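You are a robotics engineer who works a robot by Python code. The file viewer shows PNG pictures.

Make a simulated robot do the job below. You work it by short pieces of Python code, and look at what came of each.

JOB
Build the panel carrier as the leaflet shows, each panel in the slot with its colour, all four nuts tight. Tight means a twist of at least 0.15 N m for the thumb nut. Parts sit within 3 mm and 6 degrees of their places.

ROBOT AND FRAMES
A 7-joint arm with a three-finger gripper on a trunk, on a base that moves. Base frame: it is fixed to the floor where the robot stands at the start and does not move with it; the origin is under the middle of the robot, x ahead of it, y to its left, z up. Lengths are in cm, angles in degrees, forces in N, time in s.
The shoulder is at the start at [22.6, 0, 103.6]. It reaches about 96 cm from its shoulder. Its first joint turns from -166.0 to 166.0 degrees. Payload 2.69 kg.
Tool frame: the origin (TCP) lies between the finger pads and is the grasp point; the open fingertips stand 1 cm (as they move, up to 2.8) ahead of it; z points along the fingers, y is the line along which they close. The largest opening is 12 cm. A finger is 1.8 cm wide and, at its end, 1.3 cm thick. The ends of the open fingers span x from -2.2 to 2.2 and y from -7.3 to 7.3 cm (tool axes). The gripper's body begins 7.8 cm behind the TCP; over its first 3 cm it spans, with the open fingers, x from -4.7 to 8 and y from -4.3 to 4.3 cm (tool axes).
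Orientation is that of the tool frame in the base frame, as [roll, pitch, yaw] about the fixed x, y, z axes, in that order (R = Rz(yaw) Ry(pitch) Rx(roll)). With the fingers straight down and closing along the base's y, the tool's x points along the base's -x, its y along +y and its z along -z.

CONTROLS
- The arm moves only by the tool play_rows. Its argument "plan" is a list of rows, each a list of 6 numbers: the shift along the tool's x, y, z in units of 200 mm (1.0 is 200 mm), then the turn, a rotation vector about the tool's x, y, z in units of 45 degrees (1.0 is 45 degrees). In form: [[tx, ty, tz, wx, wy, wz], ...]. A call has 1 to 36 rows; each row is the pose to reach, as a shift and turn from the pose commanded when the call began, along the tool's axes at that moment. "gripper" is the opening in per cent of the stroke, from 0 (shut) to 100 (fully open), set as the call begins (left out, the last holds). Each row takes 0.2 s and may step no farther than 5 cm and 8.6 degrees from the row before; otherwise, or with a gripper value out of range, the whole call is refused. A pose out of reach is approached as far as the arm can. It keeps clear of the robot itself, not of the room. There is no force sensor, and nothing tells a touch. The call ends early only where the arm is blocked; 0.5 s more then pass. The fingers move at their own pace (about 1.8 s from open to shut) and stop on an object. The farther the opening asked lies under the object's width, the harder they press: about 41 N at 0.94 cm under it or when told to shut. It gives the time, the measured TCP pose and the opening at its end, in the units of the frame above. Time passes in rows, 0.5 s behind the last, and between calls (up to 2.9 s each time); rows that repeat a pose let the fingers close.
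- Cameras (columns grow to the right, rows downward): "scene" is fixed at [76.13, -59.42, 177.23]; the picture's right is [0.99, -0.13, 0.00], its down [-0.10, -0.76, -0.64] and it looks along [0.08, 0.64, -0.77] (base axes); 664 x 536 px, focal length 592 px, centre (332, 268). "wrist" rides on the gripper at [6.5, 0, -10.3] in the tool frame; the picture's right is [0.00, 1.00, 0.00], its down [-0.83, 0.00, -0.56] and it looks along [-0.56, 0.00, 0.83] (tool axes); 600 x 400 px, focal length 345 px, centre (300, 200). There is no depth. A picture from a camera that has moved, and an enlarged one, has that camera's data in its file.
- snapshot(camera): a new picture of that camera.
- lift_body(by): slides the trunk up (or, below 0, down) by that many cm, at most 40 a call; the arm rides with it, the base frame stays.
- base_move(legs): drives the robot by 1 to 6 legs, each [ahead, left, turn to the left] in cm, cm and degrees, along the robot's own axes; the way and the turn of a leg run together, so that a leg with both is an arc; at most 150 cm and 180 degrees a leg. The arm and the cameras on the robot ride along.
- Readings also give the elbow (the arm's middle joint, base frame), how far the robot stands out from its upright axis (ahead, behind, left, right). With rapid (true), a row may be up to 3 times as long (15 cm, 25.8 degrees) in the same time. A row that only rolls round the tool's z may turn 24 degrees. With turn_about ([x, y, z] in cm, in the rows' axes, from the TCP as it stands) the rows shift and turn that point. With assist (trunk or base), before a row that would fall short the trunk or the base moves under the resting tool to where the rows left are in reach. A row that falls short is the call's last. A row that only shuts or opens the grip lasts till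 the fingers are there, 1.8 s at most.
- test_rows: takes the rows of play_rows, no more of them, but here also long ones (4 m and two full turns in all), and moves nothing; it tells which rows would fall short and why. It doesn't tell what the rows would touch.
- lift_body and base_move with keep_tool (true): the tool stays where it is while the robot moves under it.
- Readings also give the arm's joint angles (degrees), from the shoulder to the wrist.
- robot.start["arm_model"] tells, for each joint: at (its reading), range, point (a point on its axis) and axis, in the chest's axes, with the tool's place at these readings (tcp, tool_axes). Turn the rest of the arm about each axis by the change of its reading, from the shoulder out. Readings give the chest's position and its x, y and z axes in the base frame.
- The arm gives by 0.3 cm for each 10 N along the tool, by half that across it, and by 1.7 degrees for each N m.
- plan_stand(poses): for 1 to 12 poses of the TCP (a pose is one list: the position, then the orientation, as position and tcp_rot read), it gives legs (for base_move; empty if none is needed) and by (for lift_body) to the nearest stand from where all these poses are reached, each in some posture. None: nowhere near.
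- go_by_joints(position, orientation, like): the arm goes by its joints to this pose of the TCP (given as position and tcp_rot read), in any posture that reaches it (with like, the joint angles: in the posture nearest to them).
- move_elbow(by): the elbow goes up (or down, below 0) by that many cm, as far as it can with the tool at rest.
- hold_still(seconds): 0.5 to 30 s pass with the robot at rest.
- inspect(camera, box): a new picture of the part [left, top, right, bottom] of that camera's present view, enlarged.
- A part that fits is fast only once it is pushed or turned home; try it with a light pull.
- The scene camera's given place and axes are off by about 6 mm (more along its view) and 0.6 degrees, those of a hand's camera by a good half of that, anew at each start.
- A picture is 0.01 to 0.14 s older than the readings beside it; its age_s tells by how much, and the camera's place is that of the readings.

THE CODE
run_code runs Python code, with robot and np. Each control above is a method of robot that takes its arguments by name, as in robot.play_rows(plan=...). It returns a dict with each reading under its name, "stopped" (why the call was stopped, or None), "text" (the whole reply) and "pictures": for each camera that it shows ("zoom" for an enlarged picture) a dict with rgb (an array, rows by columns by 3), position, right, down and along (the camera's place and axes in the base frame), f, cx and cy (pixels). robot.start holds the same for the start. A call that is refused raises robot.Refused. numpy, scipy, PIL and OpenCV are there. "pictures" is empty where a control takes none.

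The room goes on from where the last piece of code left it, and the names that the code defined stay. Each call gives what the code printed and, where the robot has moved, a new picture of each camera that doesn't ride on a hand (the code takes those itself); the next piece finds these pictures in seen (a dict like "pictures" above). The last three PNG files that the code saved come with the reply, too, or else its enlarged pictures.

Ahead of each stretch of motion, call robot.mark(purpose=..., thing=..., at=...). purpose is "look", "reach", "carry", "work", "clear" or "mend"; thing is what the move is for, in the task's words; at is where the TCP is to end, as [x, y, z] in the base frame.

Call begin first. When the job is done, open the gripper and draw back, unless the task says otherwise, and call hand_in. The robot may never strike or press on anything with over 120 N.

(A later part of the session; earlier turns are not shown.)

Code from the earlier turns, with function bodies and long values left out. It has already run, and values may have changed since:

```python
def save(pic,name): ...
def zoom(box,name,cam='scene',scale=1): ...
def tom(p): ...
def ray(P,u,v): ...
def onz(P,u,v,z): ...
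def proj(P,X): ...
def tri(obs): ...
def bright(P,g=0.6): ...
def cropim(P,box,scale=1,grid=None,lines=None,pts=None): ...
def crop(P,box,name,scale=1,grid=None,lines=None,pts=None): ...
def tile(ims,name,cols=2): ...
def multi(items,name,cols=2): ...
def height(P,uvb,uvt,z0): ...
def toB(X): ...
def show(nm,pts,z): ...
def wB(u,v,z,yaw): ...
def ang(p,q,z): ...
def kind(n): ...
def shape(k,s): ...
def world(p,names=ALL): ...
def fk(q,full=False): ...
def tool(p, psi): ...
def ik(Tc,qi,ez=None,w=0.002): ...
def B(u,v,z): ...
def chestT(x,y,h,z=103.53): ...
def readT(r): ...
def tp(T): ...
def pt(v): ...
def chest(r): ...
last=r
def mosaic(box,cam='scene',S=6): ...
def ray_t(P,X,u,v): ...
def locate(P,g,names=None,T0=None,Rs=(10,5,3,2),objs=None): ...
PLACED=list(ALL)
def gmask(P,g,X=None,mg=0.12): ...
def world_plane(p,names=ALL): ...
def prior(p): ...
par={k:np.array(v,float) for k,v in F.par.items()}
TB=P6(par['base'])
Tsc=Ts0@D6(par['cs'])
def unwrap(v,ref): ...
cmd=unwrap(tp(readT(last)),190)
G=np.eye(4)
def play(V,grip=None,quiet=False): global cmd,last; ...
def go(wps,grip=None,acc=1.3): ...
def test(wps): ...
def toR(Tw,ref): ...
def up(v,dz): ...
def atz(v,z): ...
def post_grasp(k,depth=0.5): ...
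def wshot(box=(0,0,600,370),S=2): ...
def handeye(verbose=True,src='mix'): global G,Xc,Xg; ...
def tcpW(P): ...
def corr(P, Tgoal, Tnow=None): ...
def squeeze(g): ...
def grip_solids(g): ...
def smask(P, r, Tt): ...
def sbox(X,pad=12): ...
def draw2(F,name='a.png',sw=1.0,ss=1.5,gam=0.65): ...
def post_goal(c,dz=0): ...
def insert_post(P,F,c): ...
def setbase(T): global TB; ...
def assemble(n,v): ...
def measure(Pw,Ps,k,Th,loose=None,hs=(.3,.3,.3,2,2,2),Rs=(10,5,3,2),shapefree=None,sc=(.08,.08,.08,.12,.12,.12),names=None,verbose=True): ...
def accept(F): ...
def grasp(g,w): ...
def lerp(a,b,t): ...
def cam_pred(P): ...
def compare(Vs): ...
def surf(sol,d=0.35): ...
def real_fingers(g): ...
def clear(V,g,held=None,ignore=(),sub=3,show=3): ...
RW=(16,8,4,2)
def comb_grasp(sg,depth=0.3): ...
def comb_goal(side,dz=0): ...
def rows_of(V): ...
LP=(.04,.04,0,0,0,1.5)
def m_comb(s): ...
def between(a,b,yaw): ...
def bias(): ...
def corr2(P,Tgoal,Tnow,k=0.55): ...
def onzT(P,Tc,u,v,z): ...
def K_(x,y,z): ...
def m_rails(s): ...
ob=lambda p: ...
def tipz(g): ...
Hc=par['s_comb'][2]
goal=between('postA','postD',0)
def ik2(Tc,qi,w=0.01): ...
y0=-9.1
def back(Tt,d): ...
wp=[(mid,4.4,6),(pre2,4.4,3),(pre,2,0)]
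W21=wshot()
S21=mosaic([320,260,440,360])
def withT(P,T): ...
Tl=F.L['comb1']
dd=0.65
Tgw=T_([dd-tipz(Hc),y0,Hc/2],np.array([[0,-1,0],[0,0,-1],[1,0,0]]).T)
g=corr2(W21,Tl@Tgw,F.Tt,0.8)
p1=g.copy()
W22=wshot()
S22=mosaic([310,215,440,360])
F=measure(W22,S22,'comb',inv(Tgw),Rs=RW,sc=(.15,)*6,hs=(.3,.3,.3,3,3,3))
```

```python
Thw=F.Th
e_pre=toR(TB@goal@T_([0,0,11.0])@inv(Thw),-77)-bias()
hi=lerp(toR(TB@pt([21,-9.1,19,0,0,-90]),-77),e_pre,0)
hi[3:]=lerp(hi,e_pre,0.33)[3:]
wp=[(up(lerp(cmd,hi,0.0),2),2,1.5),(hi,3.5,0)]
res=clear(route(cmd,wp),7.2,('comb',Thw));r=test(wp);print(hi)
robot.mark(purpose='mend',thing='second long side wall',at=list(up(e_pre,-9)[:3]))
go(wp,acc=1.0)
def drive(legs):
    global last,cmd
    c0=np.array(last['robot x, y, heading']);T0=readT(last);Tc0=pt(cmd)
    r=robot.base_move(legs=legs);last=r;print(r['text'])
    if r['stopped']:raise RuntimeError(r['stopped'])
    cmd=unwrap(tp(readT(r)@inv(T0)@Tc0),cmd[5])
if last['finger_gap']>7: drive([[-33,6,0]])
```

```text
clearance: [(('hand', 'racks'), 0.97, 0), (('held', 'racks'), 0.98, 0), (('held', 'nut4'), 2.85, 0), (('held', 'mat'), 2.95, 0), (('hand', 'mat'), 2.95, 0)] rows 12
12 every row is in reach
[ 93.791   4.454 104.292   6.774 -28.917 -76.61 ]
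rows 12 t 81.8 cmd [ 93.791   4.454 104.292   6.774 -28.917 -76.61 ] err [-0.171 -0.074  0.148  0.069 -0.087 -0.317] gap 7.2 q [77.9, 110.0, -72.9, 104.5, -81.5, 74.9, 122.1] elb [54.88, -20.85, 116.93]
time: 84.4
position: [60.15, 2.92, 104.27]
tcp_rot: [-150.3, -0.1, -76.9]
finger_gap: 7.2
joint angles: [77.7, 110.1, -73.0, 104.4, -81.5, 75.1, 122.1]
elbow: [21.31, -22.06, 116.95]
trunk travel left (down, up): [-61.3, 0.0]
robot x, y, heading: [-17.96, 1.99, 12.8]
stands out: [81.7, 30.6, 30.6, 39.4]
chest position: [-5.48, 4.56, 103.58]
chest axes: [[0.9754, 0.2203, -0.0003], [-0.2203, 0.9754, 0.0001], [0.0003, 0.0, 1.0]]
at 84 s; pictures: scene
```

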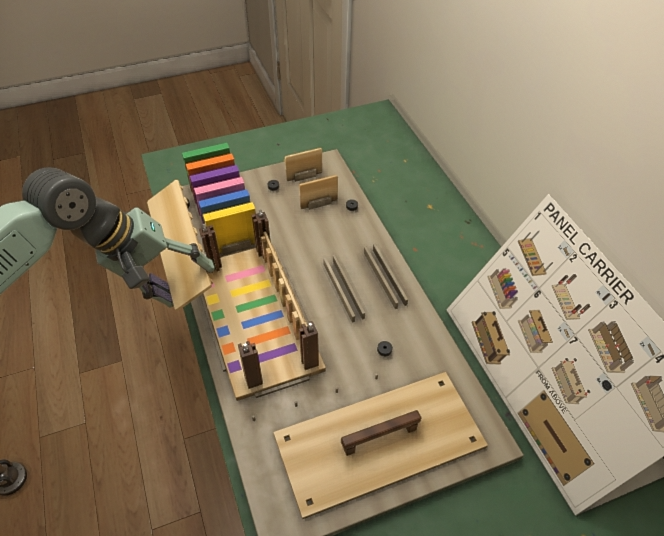

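```python
W23=wshot();S23=mosaic([135,165,280,320])
F=measure(W23,S23,'comb',Thw,Rs=(30,16,8,4,2),sc=(.4,.4,.2,.2,.2,.3),hs=(.1,.1,.1,1,1,1))
draw2(F,sw=1.0,ss=.8)
Thw=F.Th
e_pre=corr(W23,TB@goal@T_([0,0,11.0])@inv(Thw),F.Tt);print(e_pre)
wp=[(up(e_pre,2.6),4,1.0),(e_pre,1.2,0)]
res=clear(route(cmd,wp),7.2,('comb',Thw));r=test(wp+[(up(e_pre,-9),2,0)])
```

```text
c [-0.047  0.052 -0.092  0.119 -0.12   0.05 ] sd [0.024 0.023 0.024 0.074 0.054 0.048]
h [ 0.043  0.007  0.02   0.04   0.031 -0.056] sd [0.026 0.008 0.01  0.062 0.247 0.08 ]
base [-0.004  0.002  0.     0.     0.     0.059] sd [0.009 0.006 0.045]
{(0, 'base'): (89, 0.1), (0, 'end2'): (20, 0.19), (0, 'yellow'): (16, 0.2), (0, 'blue'): (12, 0.32), (0, 'pink'): (12, 0.15), (0, 'purple'): (12, 0.23), (0, 'orange'): (3, 0.21), (0, 'nut2'): (2, 0.56), (0, 'postC'): (49, 0.24), (0, 'comb2'): (111, 0.26), (0, 'held'): (172, 0.22), (1, 'base'): (368, 0.09), (1, 'yellow'): (103, 0.06), (1, 'blue'): (116, 0.1), (1, 'pink'): (136, 0.13), (1, 'purple'): (139, 0.14), (1, 'orange'): (72, 0.14), (1, 'green'): (42, 0.15), (1, 'nut1'): (10, 0.16), (1, 'nut2'): (28, 0.24), (1, 'postC'): (201, 0.51), (1, 'postD'): (169, 0.6), (1, 'comb2'): (209, 0.29), (1, 'held'): (242, 0.43)}
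held in board [-14.159   6.498  15.722   0.512  60.131  -0.106]
tcp - cmd [-0.152  0.048  0.237  0.229 -0.131 -0.208]
[ 66.308  -2.245  99.62   20.094 -87.454 -76.334]
clearance: [(('held', 'postD'), 0.22, 12), (('held', 'postA'), 0.43, 12), (('held', 'base'), 0.55, 12), (('hand', 'postA'), 1.04, 11), (('hand', 'base'), 2.24, 11)] rows 13
18 every row is in reach
at 84 s; pictures: scene, a.png
```

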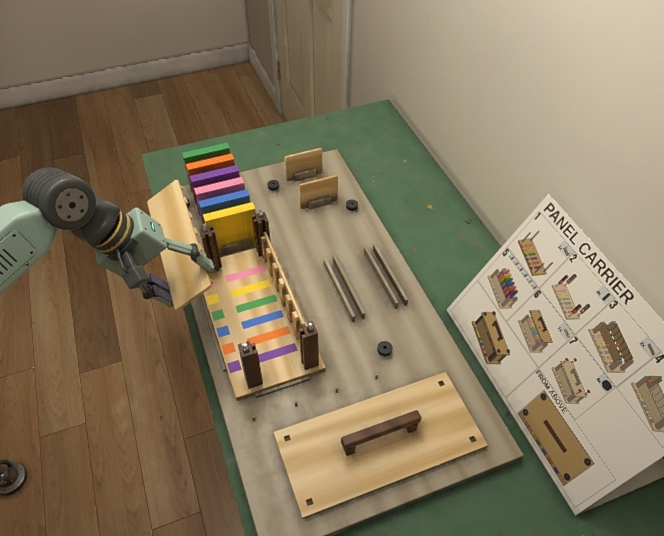

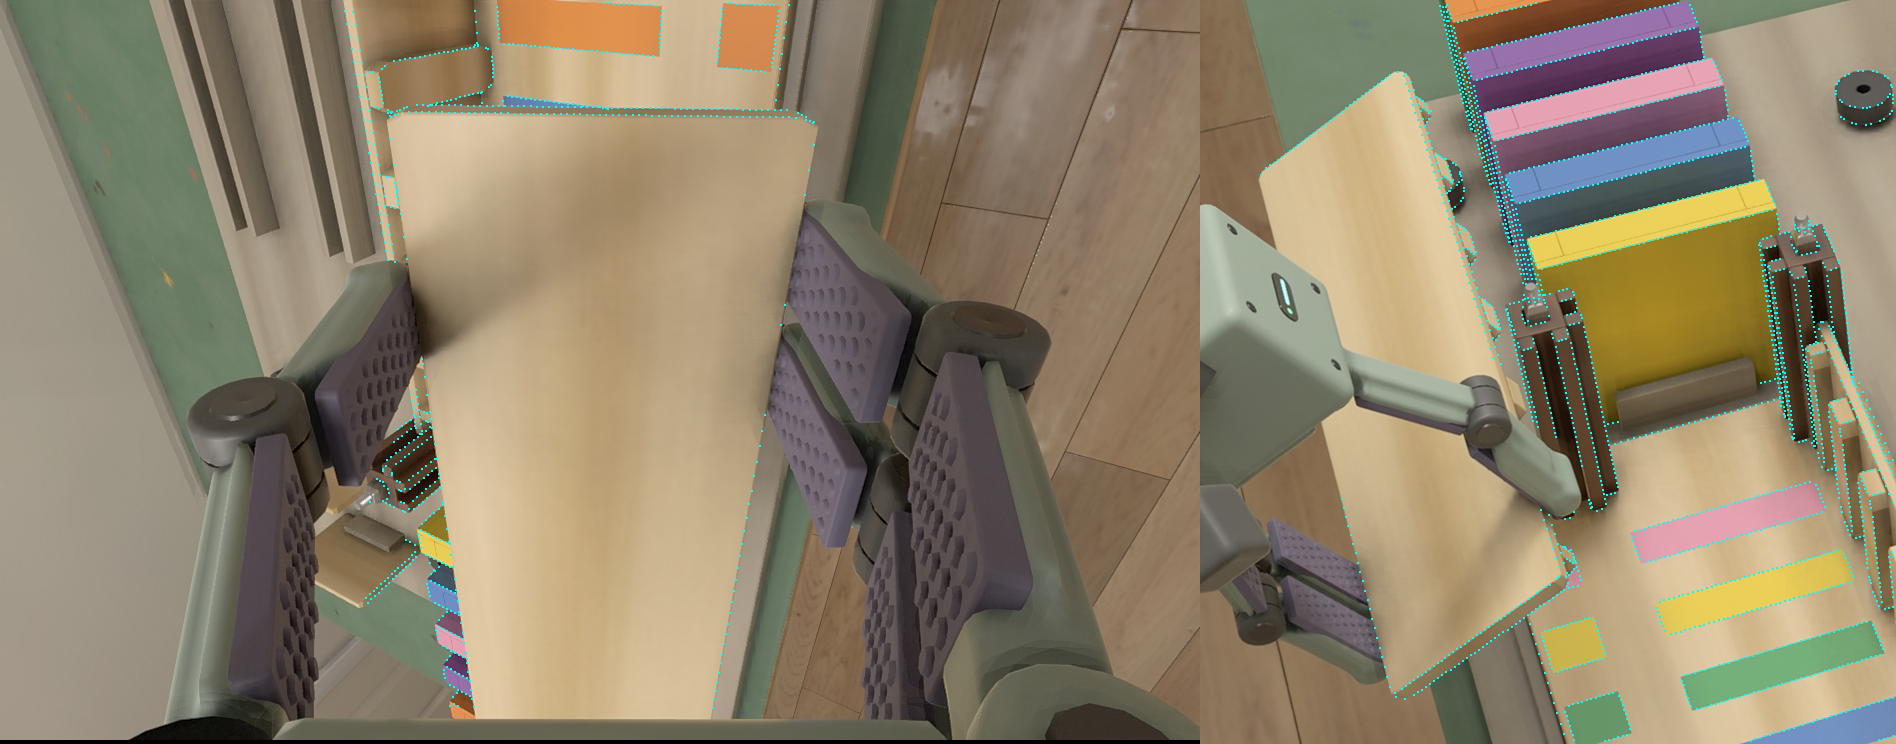

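```python
accept(F)
e_pre=corr(W23,TB@goal@T_([0,0,11.5])@inv(Thw),F.Tt)
wp=[(up(e_pre,2.2),3.6,1.0),(e_pre,1.2,0)]
go(wp,acc=1.0)
W24=wshot();S24=mosaic([175,195,290,395])
F=measure(W24,S24,'comb',Thw,loose=dict(postA=LP,postD=LP),Rs=(24,12,6,3,2),sc=(.3,.3,.3,.3,.3,.3),hs=(.1,.1,.1,1,1,1))
draw2(F,sw=1.0,ss=.9)
```

```text
rows 15 t 88.5 cmd [ 66.315  -2.249 100.12   20.185 -87.433 -76.275] err [-0.135 -0.021  0.24  -0.164 -0.005 -0.228] gap 7.2 q [91.1, 59.8, -76.8, 121.2, -153.6, 33.0, 127.0] elb [14.13, -23.42, 86.18]
c [-0.126 -0.058 -0.151  0.102  0.068  0.118] sd [0.01  0.013 0.023 0.064 0.045 0.042]
h [ 0.016 -0.008 -0.039 -0.064  0.006 -0.068] sd [0.02  0.008 0.011 0.079 0.113 0.053]
base [-0.005 -0.001  0.     0.     0.    -0.016] sd [0.005 0.005 0.025]
postA [-0.008  0.013  0.     0.     0.    -0.104] sd [0.011 0.009 0.321]
postD [-0.005  0.014  0.     0.     0.     0.363] sd [0.031 0.012 0.42 ]
{(0, 'base'): (106, 0.21), (0, 'end1'): (2, 0.05), (0, 'end2'): (9, 0.44), (0, 'yellow'): (13, 0.14), (0, 'nut3'): (6, 0.2), (0, 'postA'): (81, 0.28), (0, 'postB'): (43, 0.68), (0, 'postC'): (68, 0.24), (0, 'comb2'): (168, 0.36), (0, 'held'): (171, 0.37), (1, 'base'): (603, 0.11), (1, 'yellow'): (80, 0.07), (1, 'blue'): (58, 0.07), (1, 'pink'): (29, 0.13), (1, 'purple'): (32, 0.4), (1, 'orange'): (13, 0.46), (1, 'nut1'): (31, 0.13), (1, 'postA'): (150, 0.21), (1, 'postC'): (196, 0.5), (1, 'postD'): (119, 0.34), (1, 'comb2'): (327, 0.27), (1, 'held'): (398, 0.24)}
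postA in board [ -5.518 -14.247   0.      0.      0.     -0.404]
postD in board [ -5.536  14.255   0.      0.      0.    -89.937]
held in board [-5.546  0.065 11.42  -0.319  0.086 -0.351]
tcp - cmd [-0.246  0.153  0.243 -0.156 -0.141 -0.331]
at 88 s; pictures: scene, a.png
```

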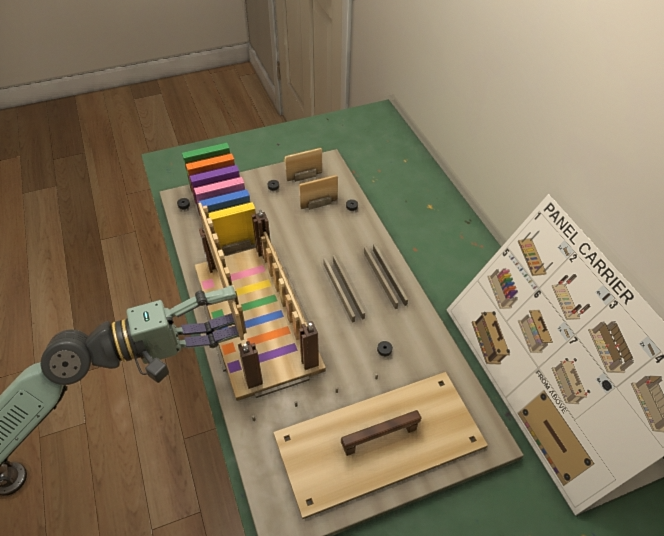

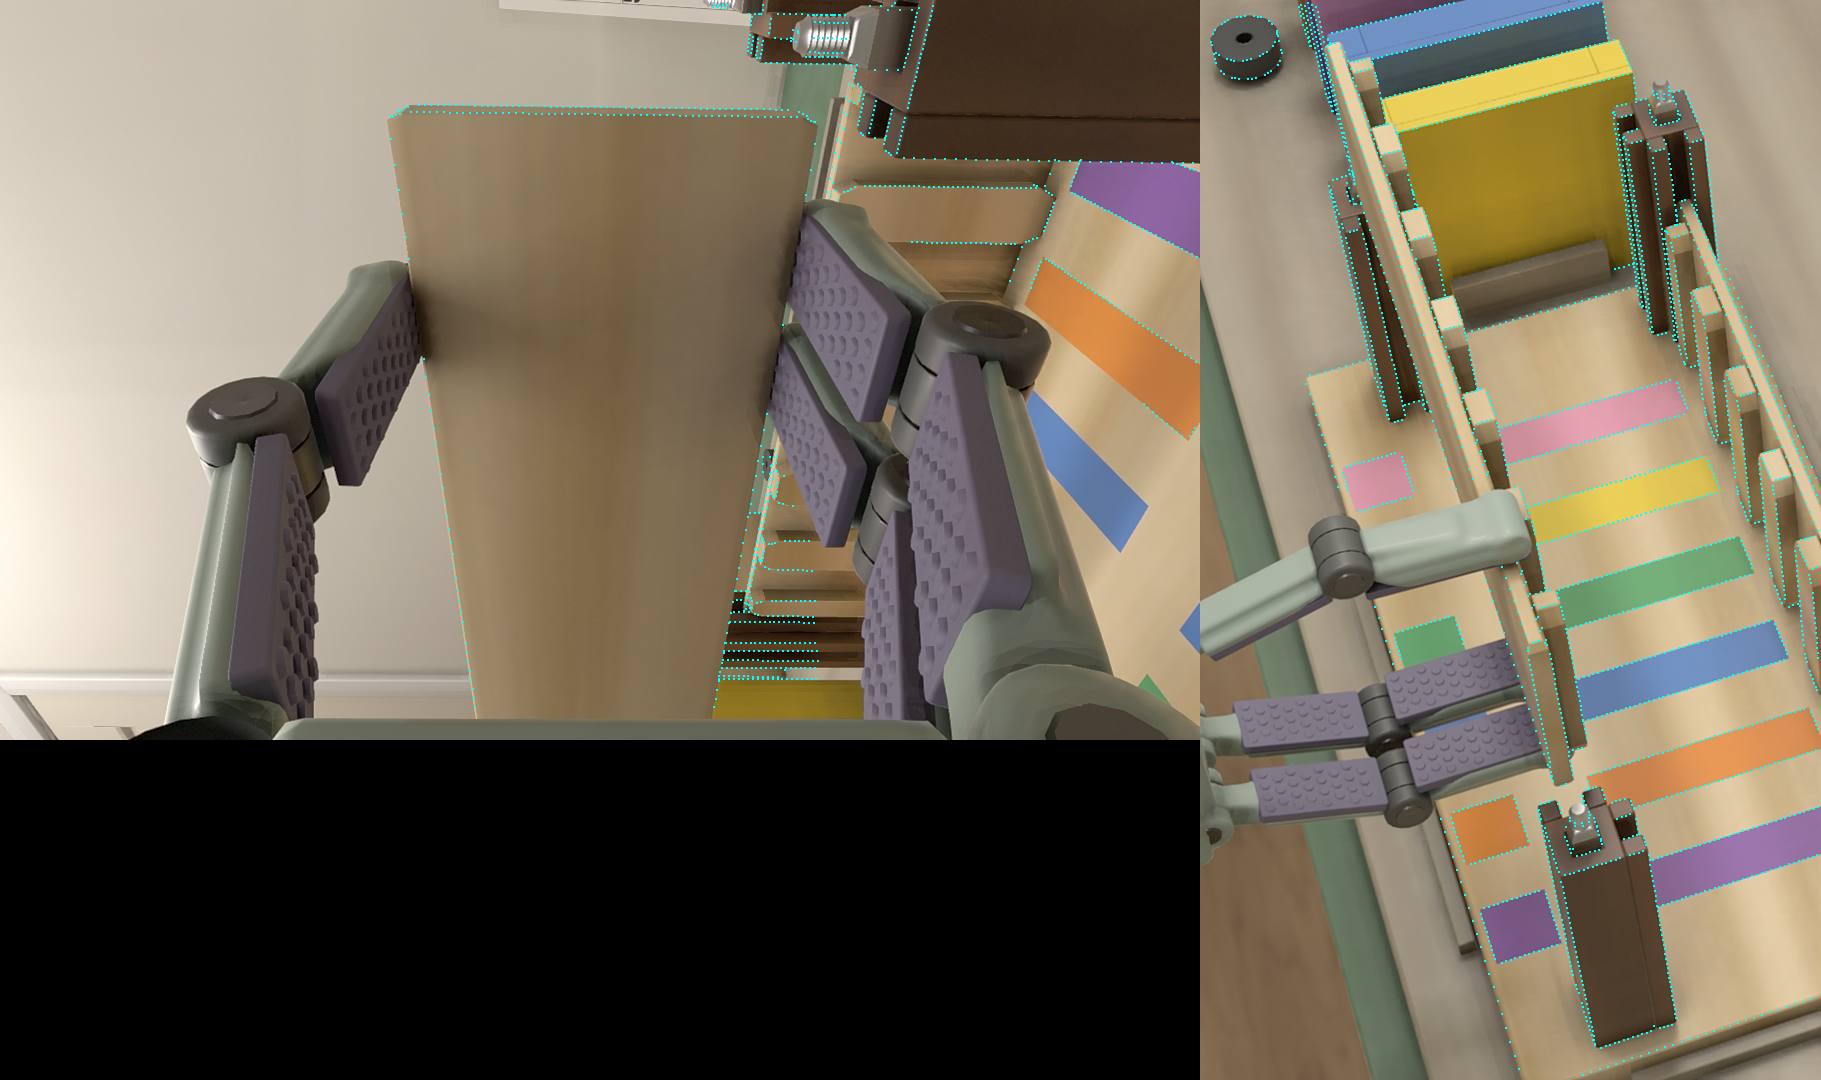

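```python
ZT=mosaic([385,0,480,50],'wrist',6);crop(bright(ZT,.8),[0,0,570,300],'b.png',scale=2,grid=20);ZT['Tw']=W24['Tw']
accept(F);Thw=F.Th;goal=between('postA','postD',0)
def corr3(P,Tgoal,Tnow,k=1.0):
    # left-multiplied correction; k shrinks the rotation and sideways part
    return unwrap(tp(pt(P['cmd'])@inv(Tnow)@Tgoal),P['cmd'][5])
def mvw(v,d): 
    v=np.array(v,float);v[:3]+=d;return v
def corr4(P,Tgoal,Tnow):
    a=inv(G)@Tnow;b=inv(G)@Tgoal;c=pt(P['cmd'])
    return unwrap(tp(T_(c[:3,3]+b[:3,3]-a[:3,3],b[:3,:3]@a[:3,:3].T@c[:3,:3])),P['cmd'][5])
g=corr4(W24,TB@goal@inv(Thw),F.Tt);print(g-cmd)
go([(up(g,10.9),0.4,0.1),(up(g,9.0),0.5,0)])
W25=wshot();S25=mosaic([175,195,290,395])
F=measure(W25,S25,'comb',Thw,loose=dict(postA=LP,postD=LP),Rs=(16,8,4,2),sc=(.3,.3,.3,.3,.3,.3),hs=(.1,.1,.1,1,1,1))
draw2(F,sw=1.0,ss=.9)
```

```text
[  0.102  -0.072 -11.474   0.612   0.057   0.069]
rows 6 t 89.9 cmd [ 66.417  -2.321  97.646  20.797 -87.376 -76.205] err [-0.137  0.091  0.344  0.014  0.02  -0.295] gap 7.2 q [91.1, 52.8, -75.8, 120.2, -150.4, 32.3, 117.3] elb [13.64, -21.07, 82.43]
c [-0.054 -0.09  -0.136  0.196  0.034  0.042] sd [0.011 0.012 0.026 0.081 0.053 0.058]
h [ 0.018  0.006 -0.003 -0.053  0.043  0.024] sd [0.021 0.01  0.01  0.092 0.132 0.061]
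base [-0.     0.001  0.     0.     0.    -0.007] sd [0.005 0.005 0.026]
postA [ 0.003 -0.     0.     0.     0.     0.024] sd [0.012 0.01  0.335]
postD [-0.004 -0.003  0.     0.     0.    -0.07 ] sd [0.03  0.011 0.42 ]
{(0, 'base'): (103, 0.17), (0, 'end2'): (5, 0.33), (0, 'yellow'): (13, 0.35), (0, 'postA'): (85, 0.14), (0, 'postB'): (8, 0.4), (0, 'postC'): (60, 0.24), (0, 'comb2'): (93, 0.22), (0, 'held'): (153, 0.21), (1, 'base'): (601, 0.11), (1, 'yellow'): (86, 0.08), (1, 'blue'): (74, 0.09), (1, 'pink'): (35, 0.18), (1, 'purple'): (32, 0.4), (1, 'orange'): (13, 0.49), (1, 'nut1'): (31, 0.13), (1, 'postA'): (150, 0.22), (1, 'postC'): (195, 0.52), (1, 'postD'): (124, 0.35), (1, 'comb2'): (325, 0.25), (1, 'held'): (384, 0.3)}
postA in board [ -5.515 -14.247   0.      0.      0.     -0.38 ]
postD in board [ -5.538  14.259   0.      0.      0.    -90.008]
held in board [-5.499 -0.027  9.087 -0.038 -0.068  0.157]
tcp - cmd [-0.225  0.118  0.327  0.008 -0.216 -0.256]
at 90 s; pictures: scene, b.png, a.png
```

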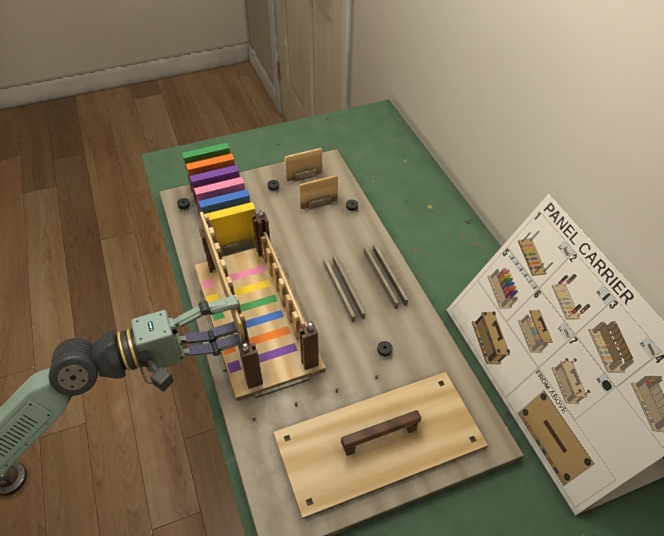

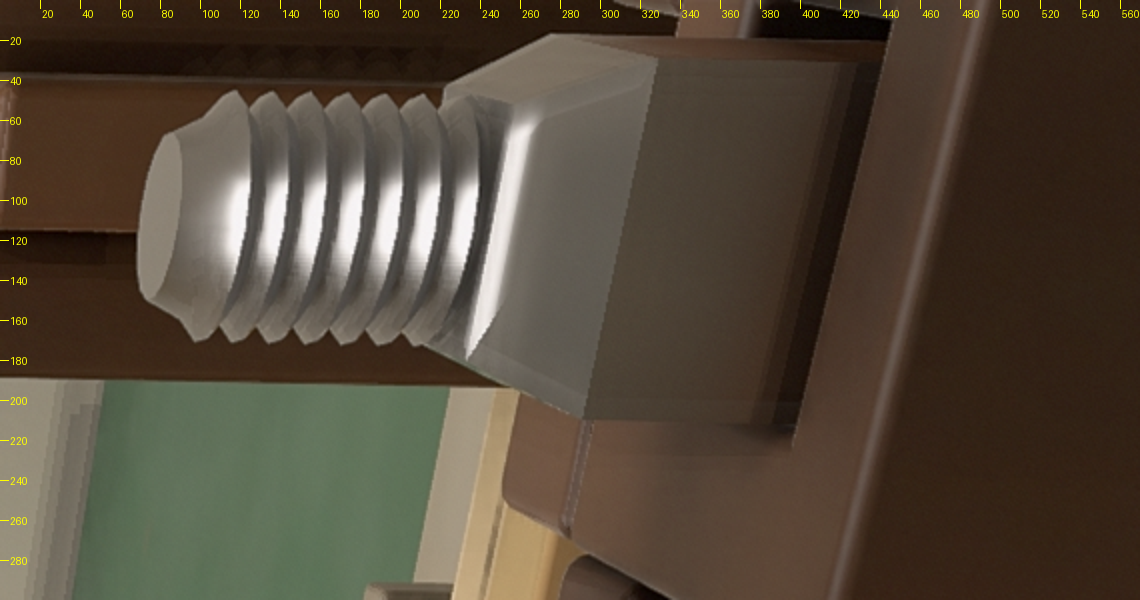

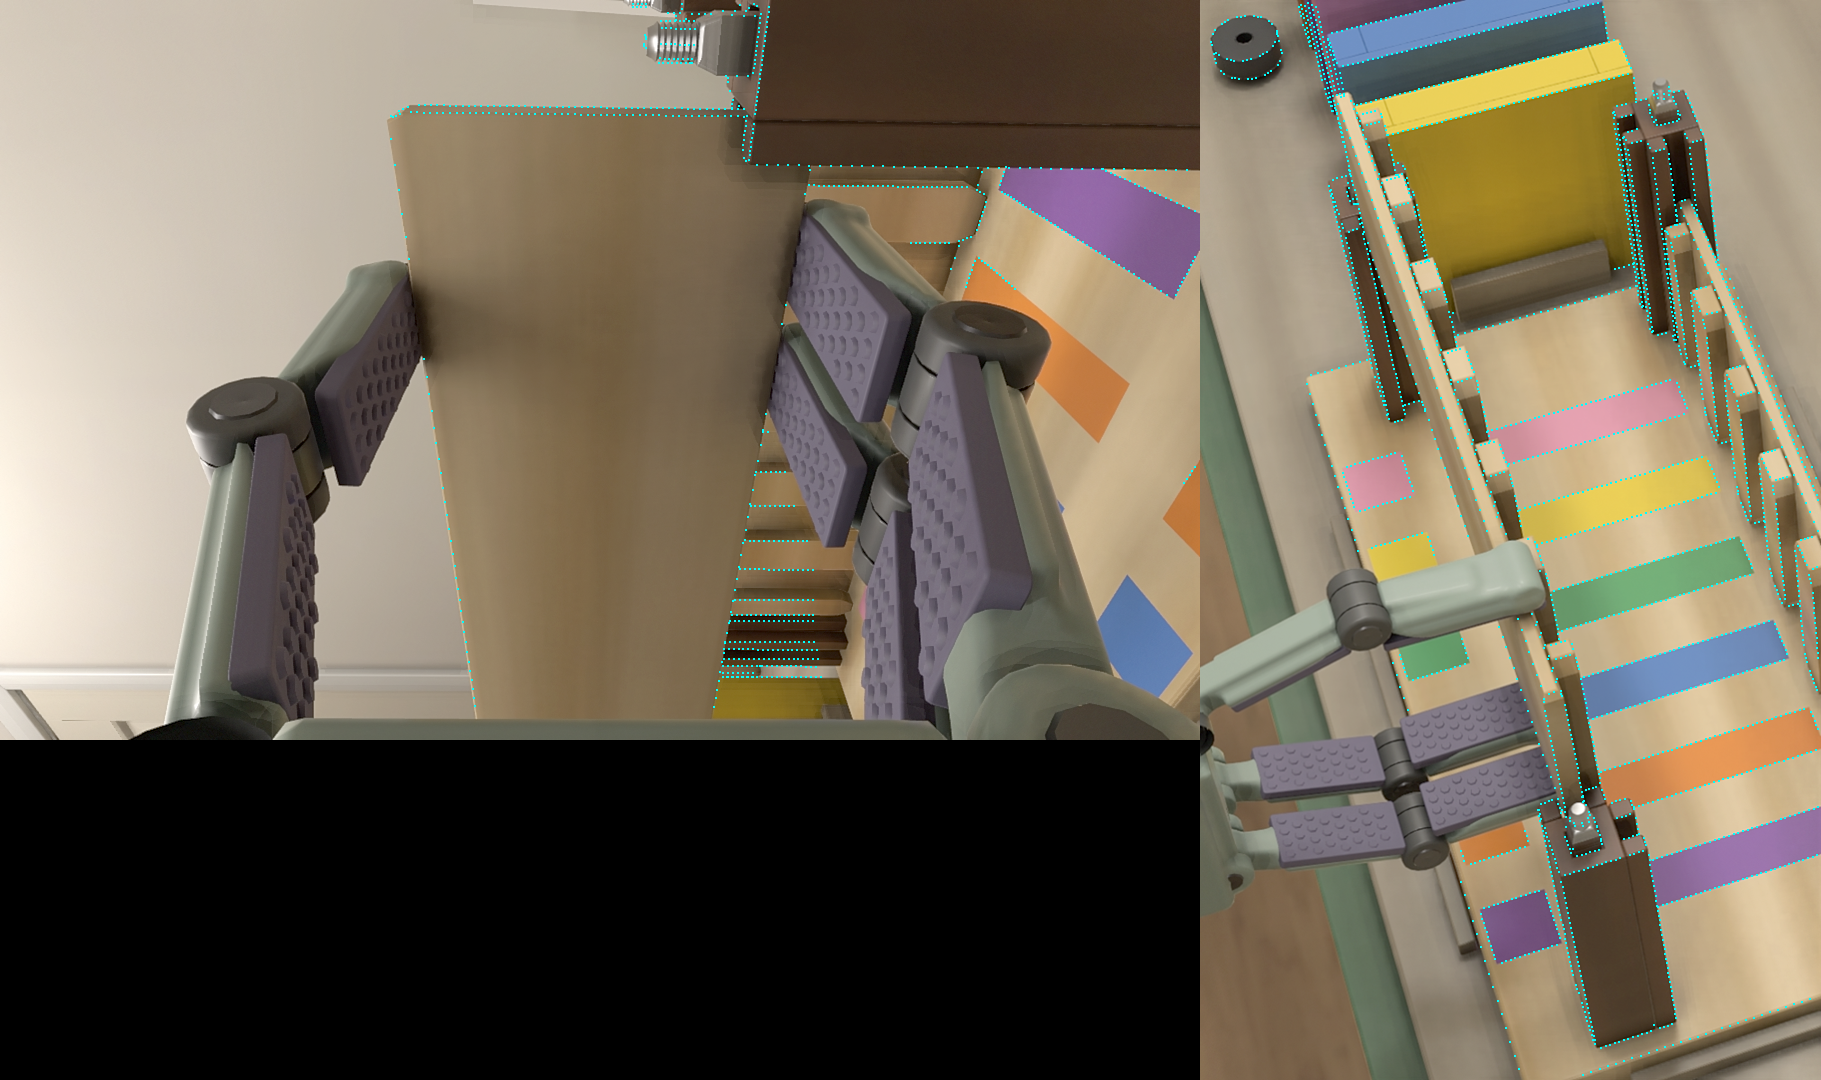

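```python
accept(F);Thw=F.Th
g=lerp(up(cmd,-9.087),corr4(W25,TB@goal@inv(Thw),F.Tt),0.6);print(g-cmd)
go([(up(g,3.0),1.8,0),(up(g,1.85),0.8,0)])
W26=wshot();S26=mosaic([175,195,290,400])
F=measure(W26,S26,'comb',Thw,loose=dict(postA=LP,postD=LP),Rs=(16,8,4,2),sc=(.3,.3,.3,.3,.3,.3),hs=(.1,.1,.1,1,1,1))
draw2(F,sw=1.0,ss=.9)
```

```text
[-0.026  0.014 -9.089 -0.12   0.013 -0.095]
rows 7 t 91.6 cmd [ 66.391  -2.307  90.406  20.677 -87.362 -76.301] err [-0.171  0.077  0.294  0.133  0.007 -0.1  ] gap 7.2 q [94.6, 41.6, -80.1, 117.1, -148.4, 27.1, 103.3] elb [11.15, -16.63, 77.2]
c [-0.058 -0.077 -0.09   0.114 -0.057  0.12 ] sd [0.011 0.012 0.015 0.164 0.118 0.035]
h [ 0.011  0.026 -0.     0.013 -0.117 -0.095] sd [0.029 0.027 0.012 0.098 0.2   0.127]
base [ 0.001 -0.001  0.     0.     0.     0.009] sd [0.005 0.005 0.028]
postA [-0.001 -0.001  0.     0.     0.    -0.003] sd [0.012 0.01  0.34 ]
postD [0.004 0.001 0.    0.    0.    0.013] sd [0.023 0.011 0.385]
{(0, 'base'): (141, 0.28), (0, 'postA'): (99, 0.23), (0, 'held'): (64, 0.27), (1, 'base'): (631, 0.11), (1, 'yellow'): (104, 0.08), (1, 'blue'): (92, 0.09), (1, 'pink'): (45, 0.13), (1, 'purple'): (32, 0.37), (1, 'orange'): (13, 0.49), (1, 'nut1'): (31, 0.13), (1, 'postA'): (150, 0.23), (1, 'postC'): (196, 0.47), (1, 'postD'): (167, 0.26), (1, 'comb2'): (326, 0.26), (1, 'held'): (306, 0.18)}
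postA in board [ -5.516 -14.248   0.      0.      0.     -0.383]
postD in board [ -5.538  14.255   0.      0.      0.    -89.995]
held in board [-5.462  0.034  1.863 -0.01  -0.123  0.121]
tcp - cmd [-0.162  0.143  0.342  0.216 -0.145 -0.108]
at 92 s; pictures: scene, a.png
```

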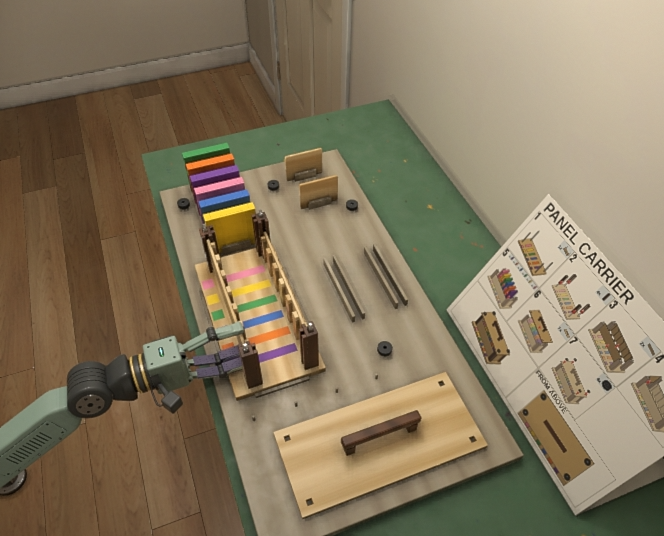

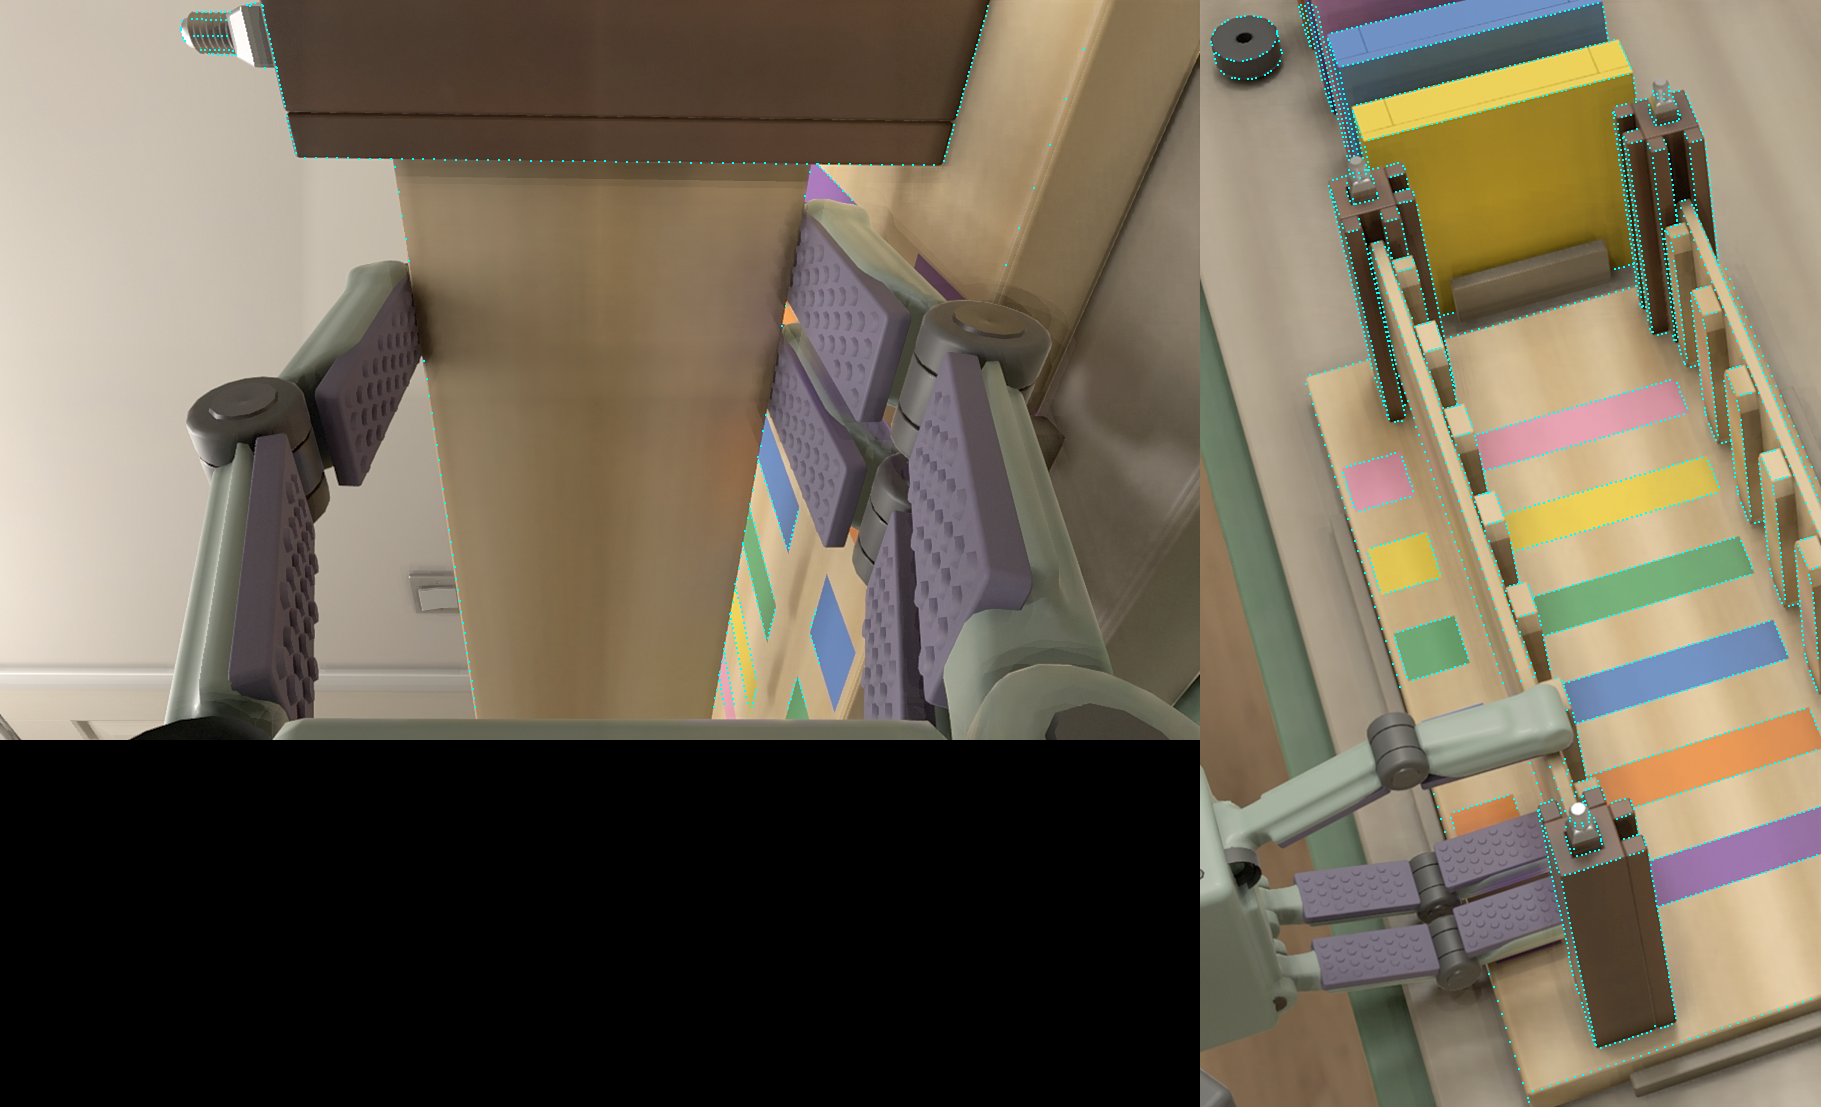

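```python
accept(F)
def along(v,d):
    w=np.array(v,float);w[:3]=ap(pt(v),[0,0,d]);return w
robot.mark(purpose='clear',thing='second long side wall',at=list(along(cmd,-4)[:3]))
squeeze(7.8)
go([(along(cmd,-1.4),0.7,0),(up(along(cmd,-4),0.3),1.8,0)])
assemble('comb1',[-5.52,0,0,0,0,0.05])
W27=wshot();S27=mosaic([175,195,290,400])
F=measure(W27,S27,None,None,loose=dict(postA=LP,postD=LP,comb1=(.1,.1,.5,1,1,.3)),Rs=(16,8,4,2),sc=(.3,.3,.3,.3,.3,.3))
draw2(F,sw=1.0,ss=.9)
```

```text
rows 1 t 92.2 cmd [ 66.391  -2.307  90.406  20.677 -87.362 -76.301] err [-0.051 -0.073  0.494  0.205 -0.285  0.101] gap 7.73 q [94.5, 41.7, -79.9, 117.0, -148.4, 27.1, 103.3] elb [11.17, -17.16, 77.52]
rows 5 t 93.6 cmd [ 62.498  -3.228  90.722  20.677 -87.362 -76.301] err [-0.258  0.228  0.338  0.18  -0.188  0.001] gap 7.74 q [103.7, 41.5, -85.6, 123.4, -146.2, 27.9, 102.3] elb [7.45, -17.11, 76.83]
c [-0.052 -0.022 -0.025  0.056 -0.022  0.114] sd [0.015 0.019 0.029 0.147 0.076 0.046]
base [-0.065 -0.004  0.     0.     0.    -0.157] sd [0.004 0.004 0.025]
postA [0.03  0.001 0.    0.    0.    0.328] sd [0.011 0.013 0.339]
postD [ 0.005 -0.     0.     0.     0.     0.414] sd [0.023 0.011 0.396]
comb1 [ 0.057 -0.052 -0.014  0.15  -0.431 -0.22 ] sd [0.015 0.027 0.014 0.11  0.122 0.052]
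{(0, 'base'): (109, 0.25), (0, 'yellow'): (13, 0.16), (0, 'postA'): (85, 0.13), (0, 'postC'): (48, 0.24), (0, 'comb1'): (84, 0.28), (1, 'base'): (729, 0.1), (1, 'yellow'): (105, 0.08), (1, 'blue'): (92, 0.11), (1, 'pink'): (45, 0.16), (1, 'purple'): (32, 0.34), (1, 'orange'): (13, 0.5), (1, 'nut1'): (31, 0.13), (1, 'postA'): (150, 0.21), (1, 'postC'): (196, 0.45), (1, 'postD'): (178, 0.38), (1, 'comb2'): (329, 0.26), (1, 'comb1'): (316, 0.23)}
postA in board [ -5.487 -14.247   0.      0.      0.     -0.055]
postD in board [ -5.538  14.25    0.      0.      0.    -89.58 ]
comb1 in board [-5.463 -0.052 -0.014  0.15  -0.432 -0.17 ]
tcp - cmd [-0.167  0.268  0.258  0.111 -0.164 -0.172]
at 94 s; pictures: scene, a.png
```

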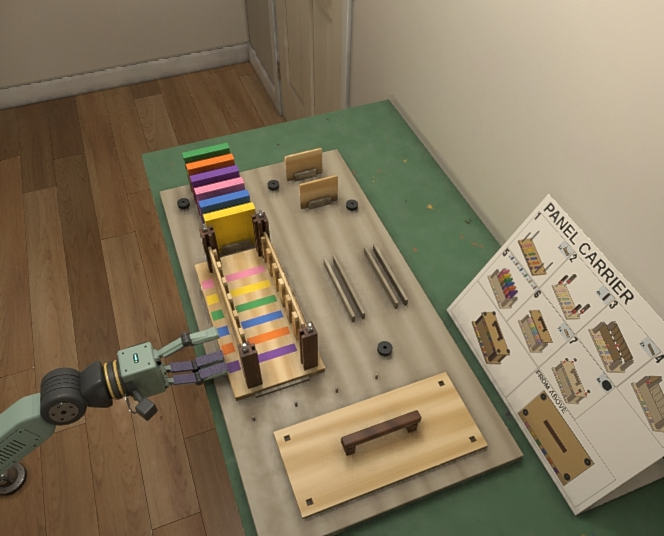

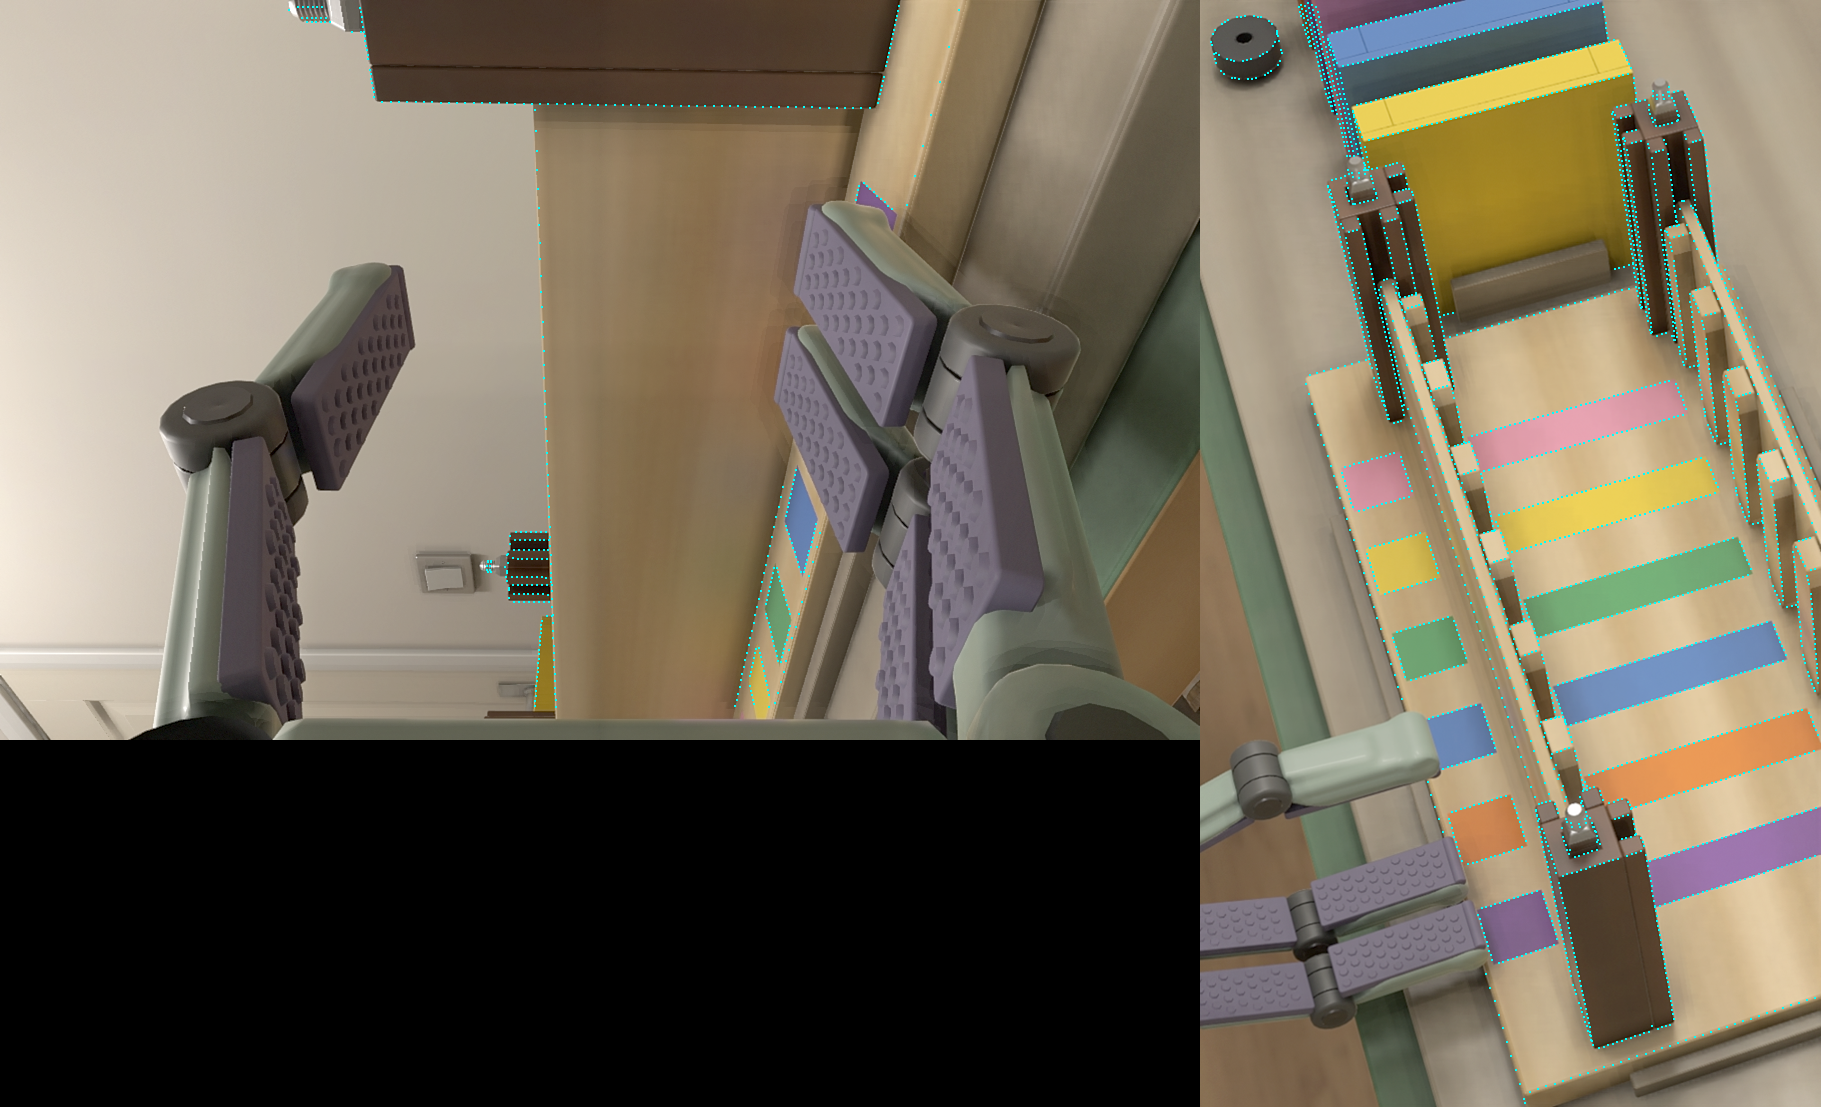

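```python
accept(F);assemble('comb1',[-5.48,-0.05,0,0,0,-0.15])
def end_grasp(sg,depth=0.3): return pt([0,0,par['s_end'][2]-depth,0,0,90*sg])
par['s_end']=np.array([0.3,4.41,7.17,0.09,0.126,0.3])
Tg=end_grasp(-1)
gE=toR(P6(par['end1'])@Tg,13);print(gE)
Tch=chest(last)
hi=atz(gE,102.5);hi[:3]-=Tch[:3,:3]@[33,-6,0];print(hi)
m1=lerp(cmd,hi,0.2);m1[:3]=cmd[:3]+[-1,0,9]
wp=[(m1,4.4,4),(hi,4.4,0)]
res=clear(route(cmd,wp),7.7);r=test(wp)
```

```text
[86.186 37.711 90.792  0.005 -0.035 13.339]
[ 52.676  36.294 102.499   0.005  -0.035  13.339]
clearance: [(('hand', 'base'), 0.34, 0), (('hand', 'mat'), 1.0, 0), (('hand', 'postA'), 2.36, 0)] rows 19
19 every row is in reach
at 94 s; pictures: scene
```

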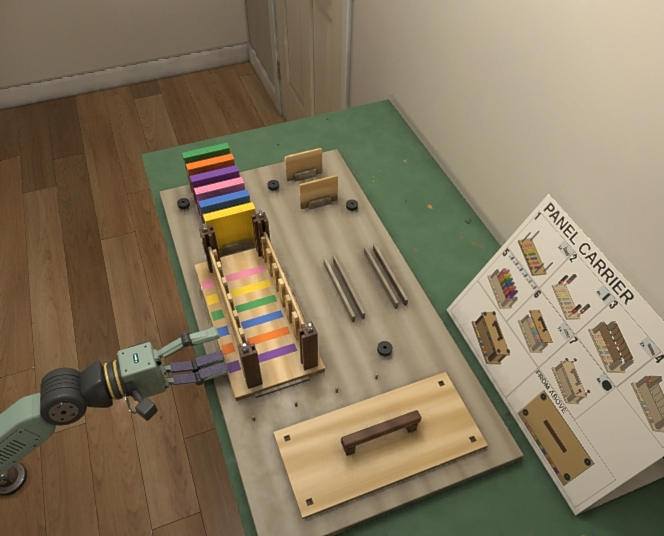

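```python
robot.mark(purpose='reach',thing='first end wall',at=list(gE[:3]))
go(wp,grip=2.8)
if last['elbow'][2]>108:
    drive([[33,-6,0]])
    W28=wshot();S28=mosaic([200,140,370,395])
    F=measure(W28,S28,None,None,loose=dict(end1=(.05,.05,0,0,0,.3),postA=LP,postB=LP,postC=LP,postD=LP),Rs=(30,16,8,4,2),sc=(.4,.4,.2,.2,.2,.3))
    draw2(F,sw=1.0,ss=.6)
```

```text
rows 19 t 97.7 cmd [ 52.676  36.294 102.499   0.005  -0.035  13.339] err [-0.076  0.216  0.411  0.138 -0.137  0.061] gap 2.84 q [22.0, 108.8, -78.5, 76.6, -73.9, 104.8, 58.0] elb [38.01, 4.7, 116.3]
time: 100.2
position: [86.83, 38.34, 102.87]
tcp_rot: [-179.7, 0.0, 13.5]
finger_gap: 2.84
joint angles: [22.1, 108.8, -78.4, 76.5, -73.7, 104.8, 58.0]
elbow: [72.7, 6.73, 116.19]
trunk travel left (down, up): [-61.6, -0.2]
robot x, y, heading: [16.35, 3.25, 12.9]
stands out: [84.9, 30.6, 30.6, 30.6]
chest position: [28.8, 6.41, 103.85]
chest axes: [[0.9745, 0.2243, -0.0003], [-0.2243, 0.9745, 0.0001], [0.0003, 0.0, 1.0]]
c [-0.013 -0.146 -0.203  0.03   0.075 -0.035] sd [0.038 0.027 0.033 0.081 0.128 0.041]
base [ 0.003 -0.003  0.     0.     0.    -0.043] sd [0.004 0.004 0.025]
end1 [-0.007 -0.002  0.     0.     0.    -0.135] sd [0.015 0.02  0.169]
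postA [ 0.009 -0.004  0.     0.     0.     0.061] sd [0.01  0.016 0.348]
postB [ 0.005 -0.005  0.     0.     0.    -0.012] sd [0.017 0.011 0.471]
postC [ 0.012 -0.006  0.     0.     0.    -0.335] sd [0.023 0.039 0.888]
postD [-0.005 -0.007  0.     0.     0.     0.142] sd [0.037 0.024 0.958]
{(0, 'base'): (21, 1.46), (0, 'end1'): (110, 0.33), (0, 'end2'): (101, 0.15), (0, 'yellow'): (19, 0.19), (0, 'blue'): (104, 0.3), (0, 'pink'): (71, 0.29), (0, 'purple'): (30, 0.46), (0, 'nut2'): (11, 0.46), (0, 'nut3'): (3, 0.46), (0, 'comb2'): (38, 0.24), (0, 'comb1'): (8, 0.07), (1, 'base'): (755, 0.12), (1, 'end1'): (85, 0.21), (1, 'end2'): (19, 0.3), (1, 'orange'): (7, 0.01), (1, 'green'): (47, 0.12), (1, 'nut3'): (30, 0.25), (1, 'postA'): (150, 0.18), (1, 'postB'): (188, 0.29), (1, 'postC'): (32, 0.33), (1, 'postD'): (31, 0.36), (1, 'comb2'): (396, 0.24), (1, 'comb1'): (268, 1.1)}
end1 in board [21.29  25.071 -1.368  0.     0.    89.985]
postA in board [ -5.478 -14.251   0.      0.      0.      0.006]
postB in board [  5.454 -14.228   0.      0.      0.     91.012]
postC in board [  5.515  14.23    0.      0.      0.    179.36 ]
postD in board [ -5.545  14.254   0.      0.      0.    -89.438]
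tcp - cmd [-0.149  0.304  0.461  0.174 -0.14   0.069]
at 100 s; pictures: scene, a.png
```

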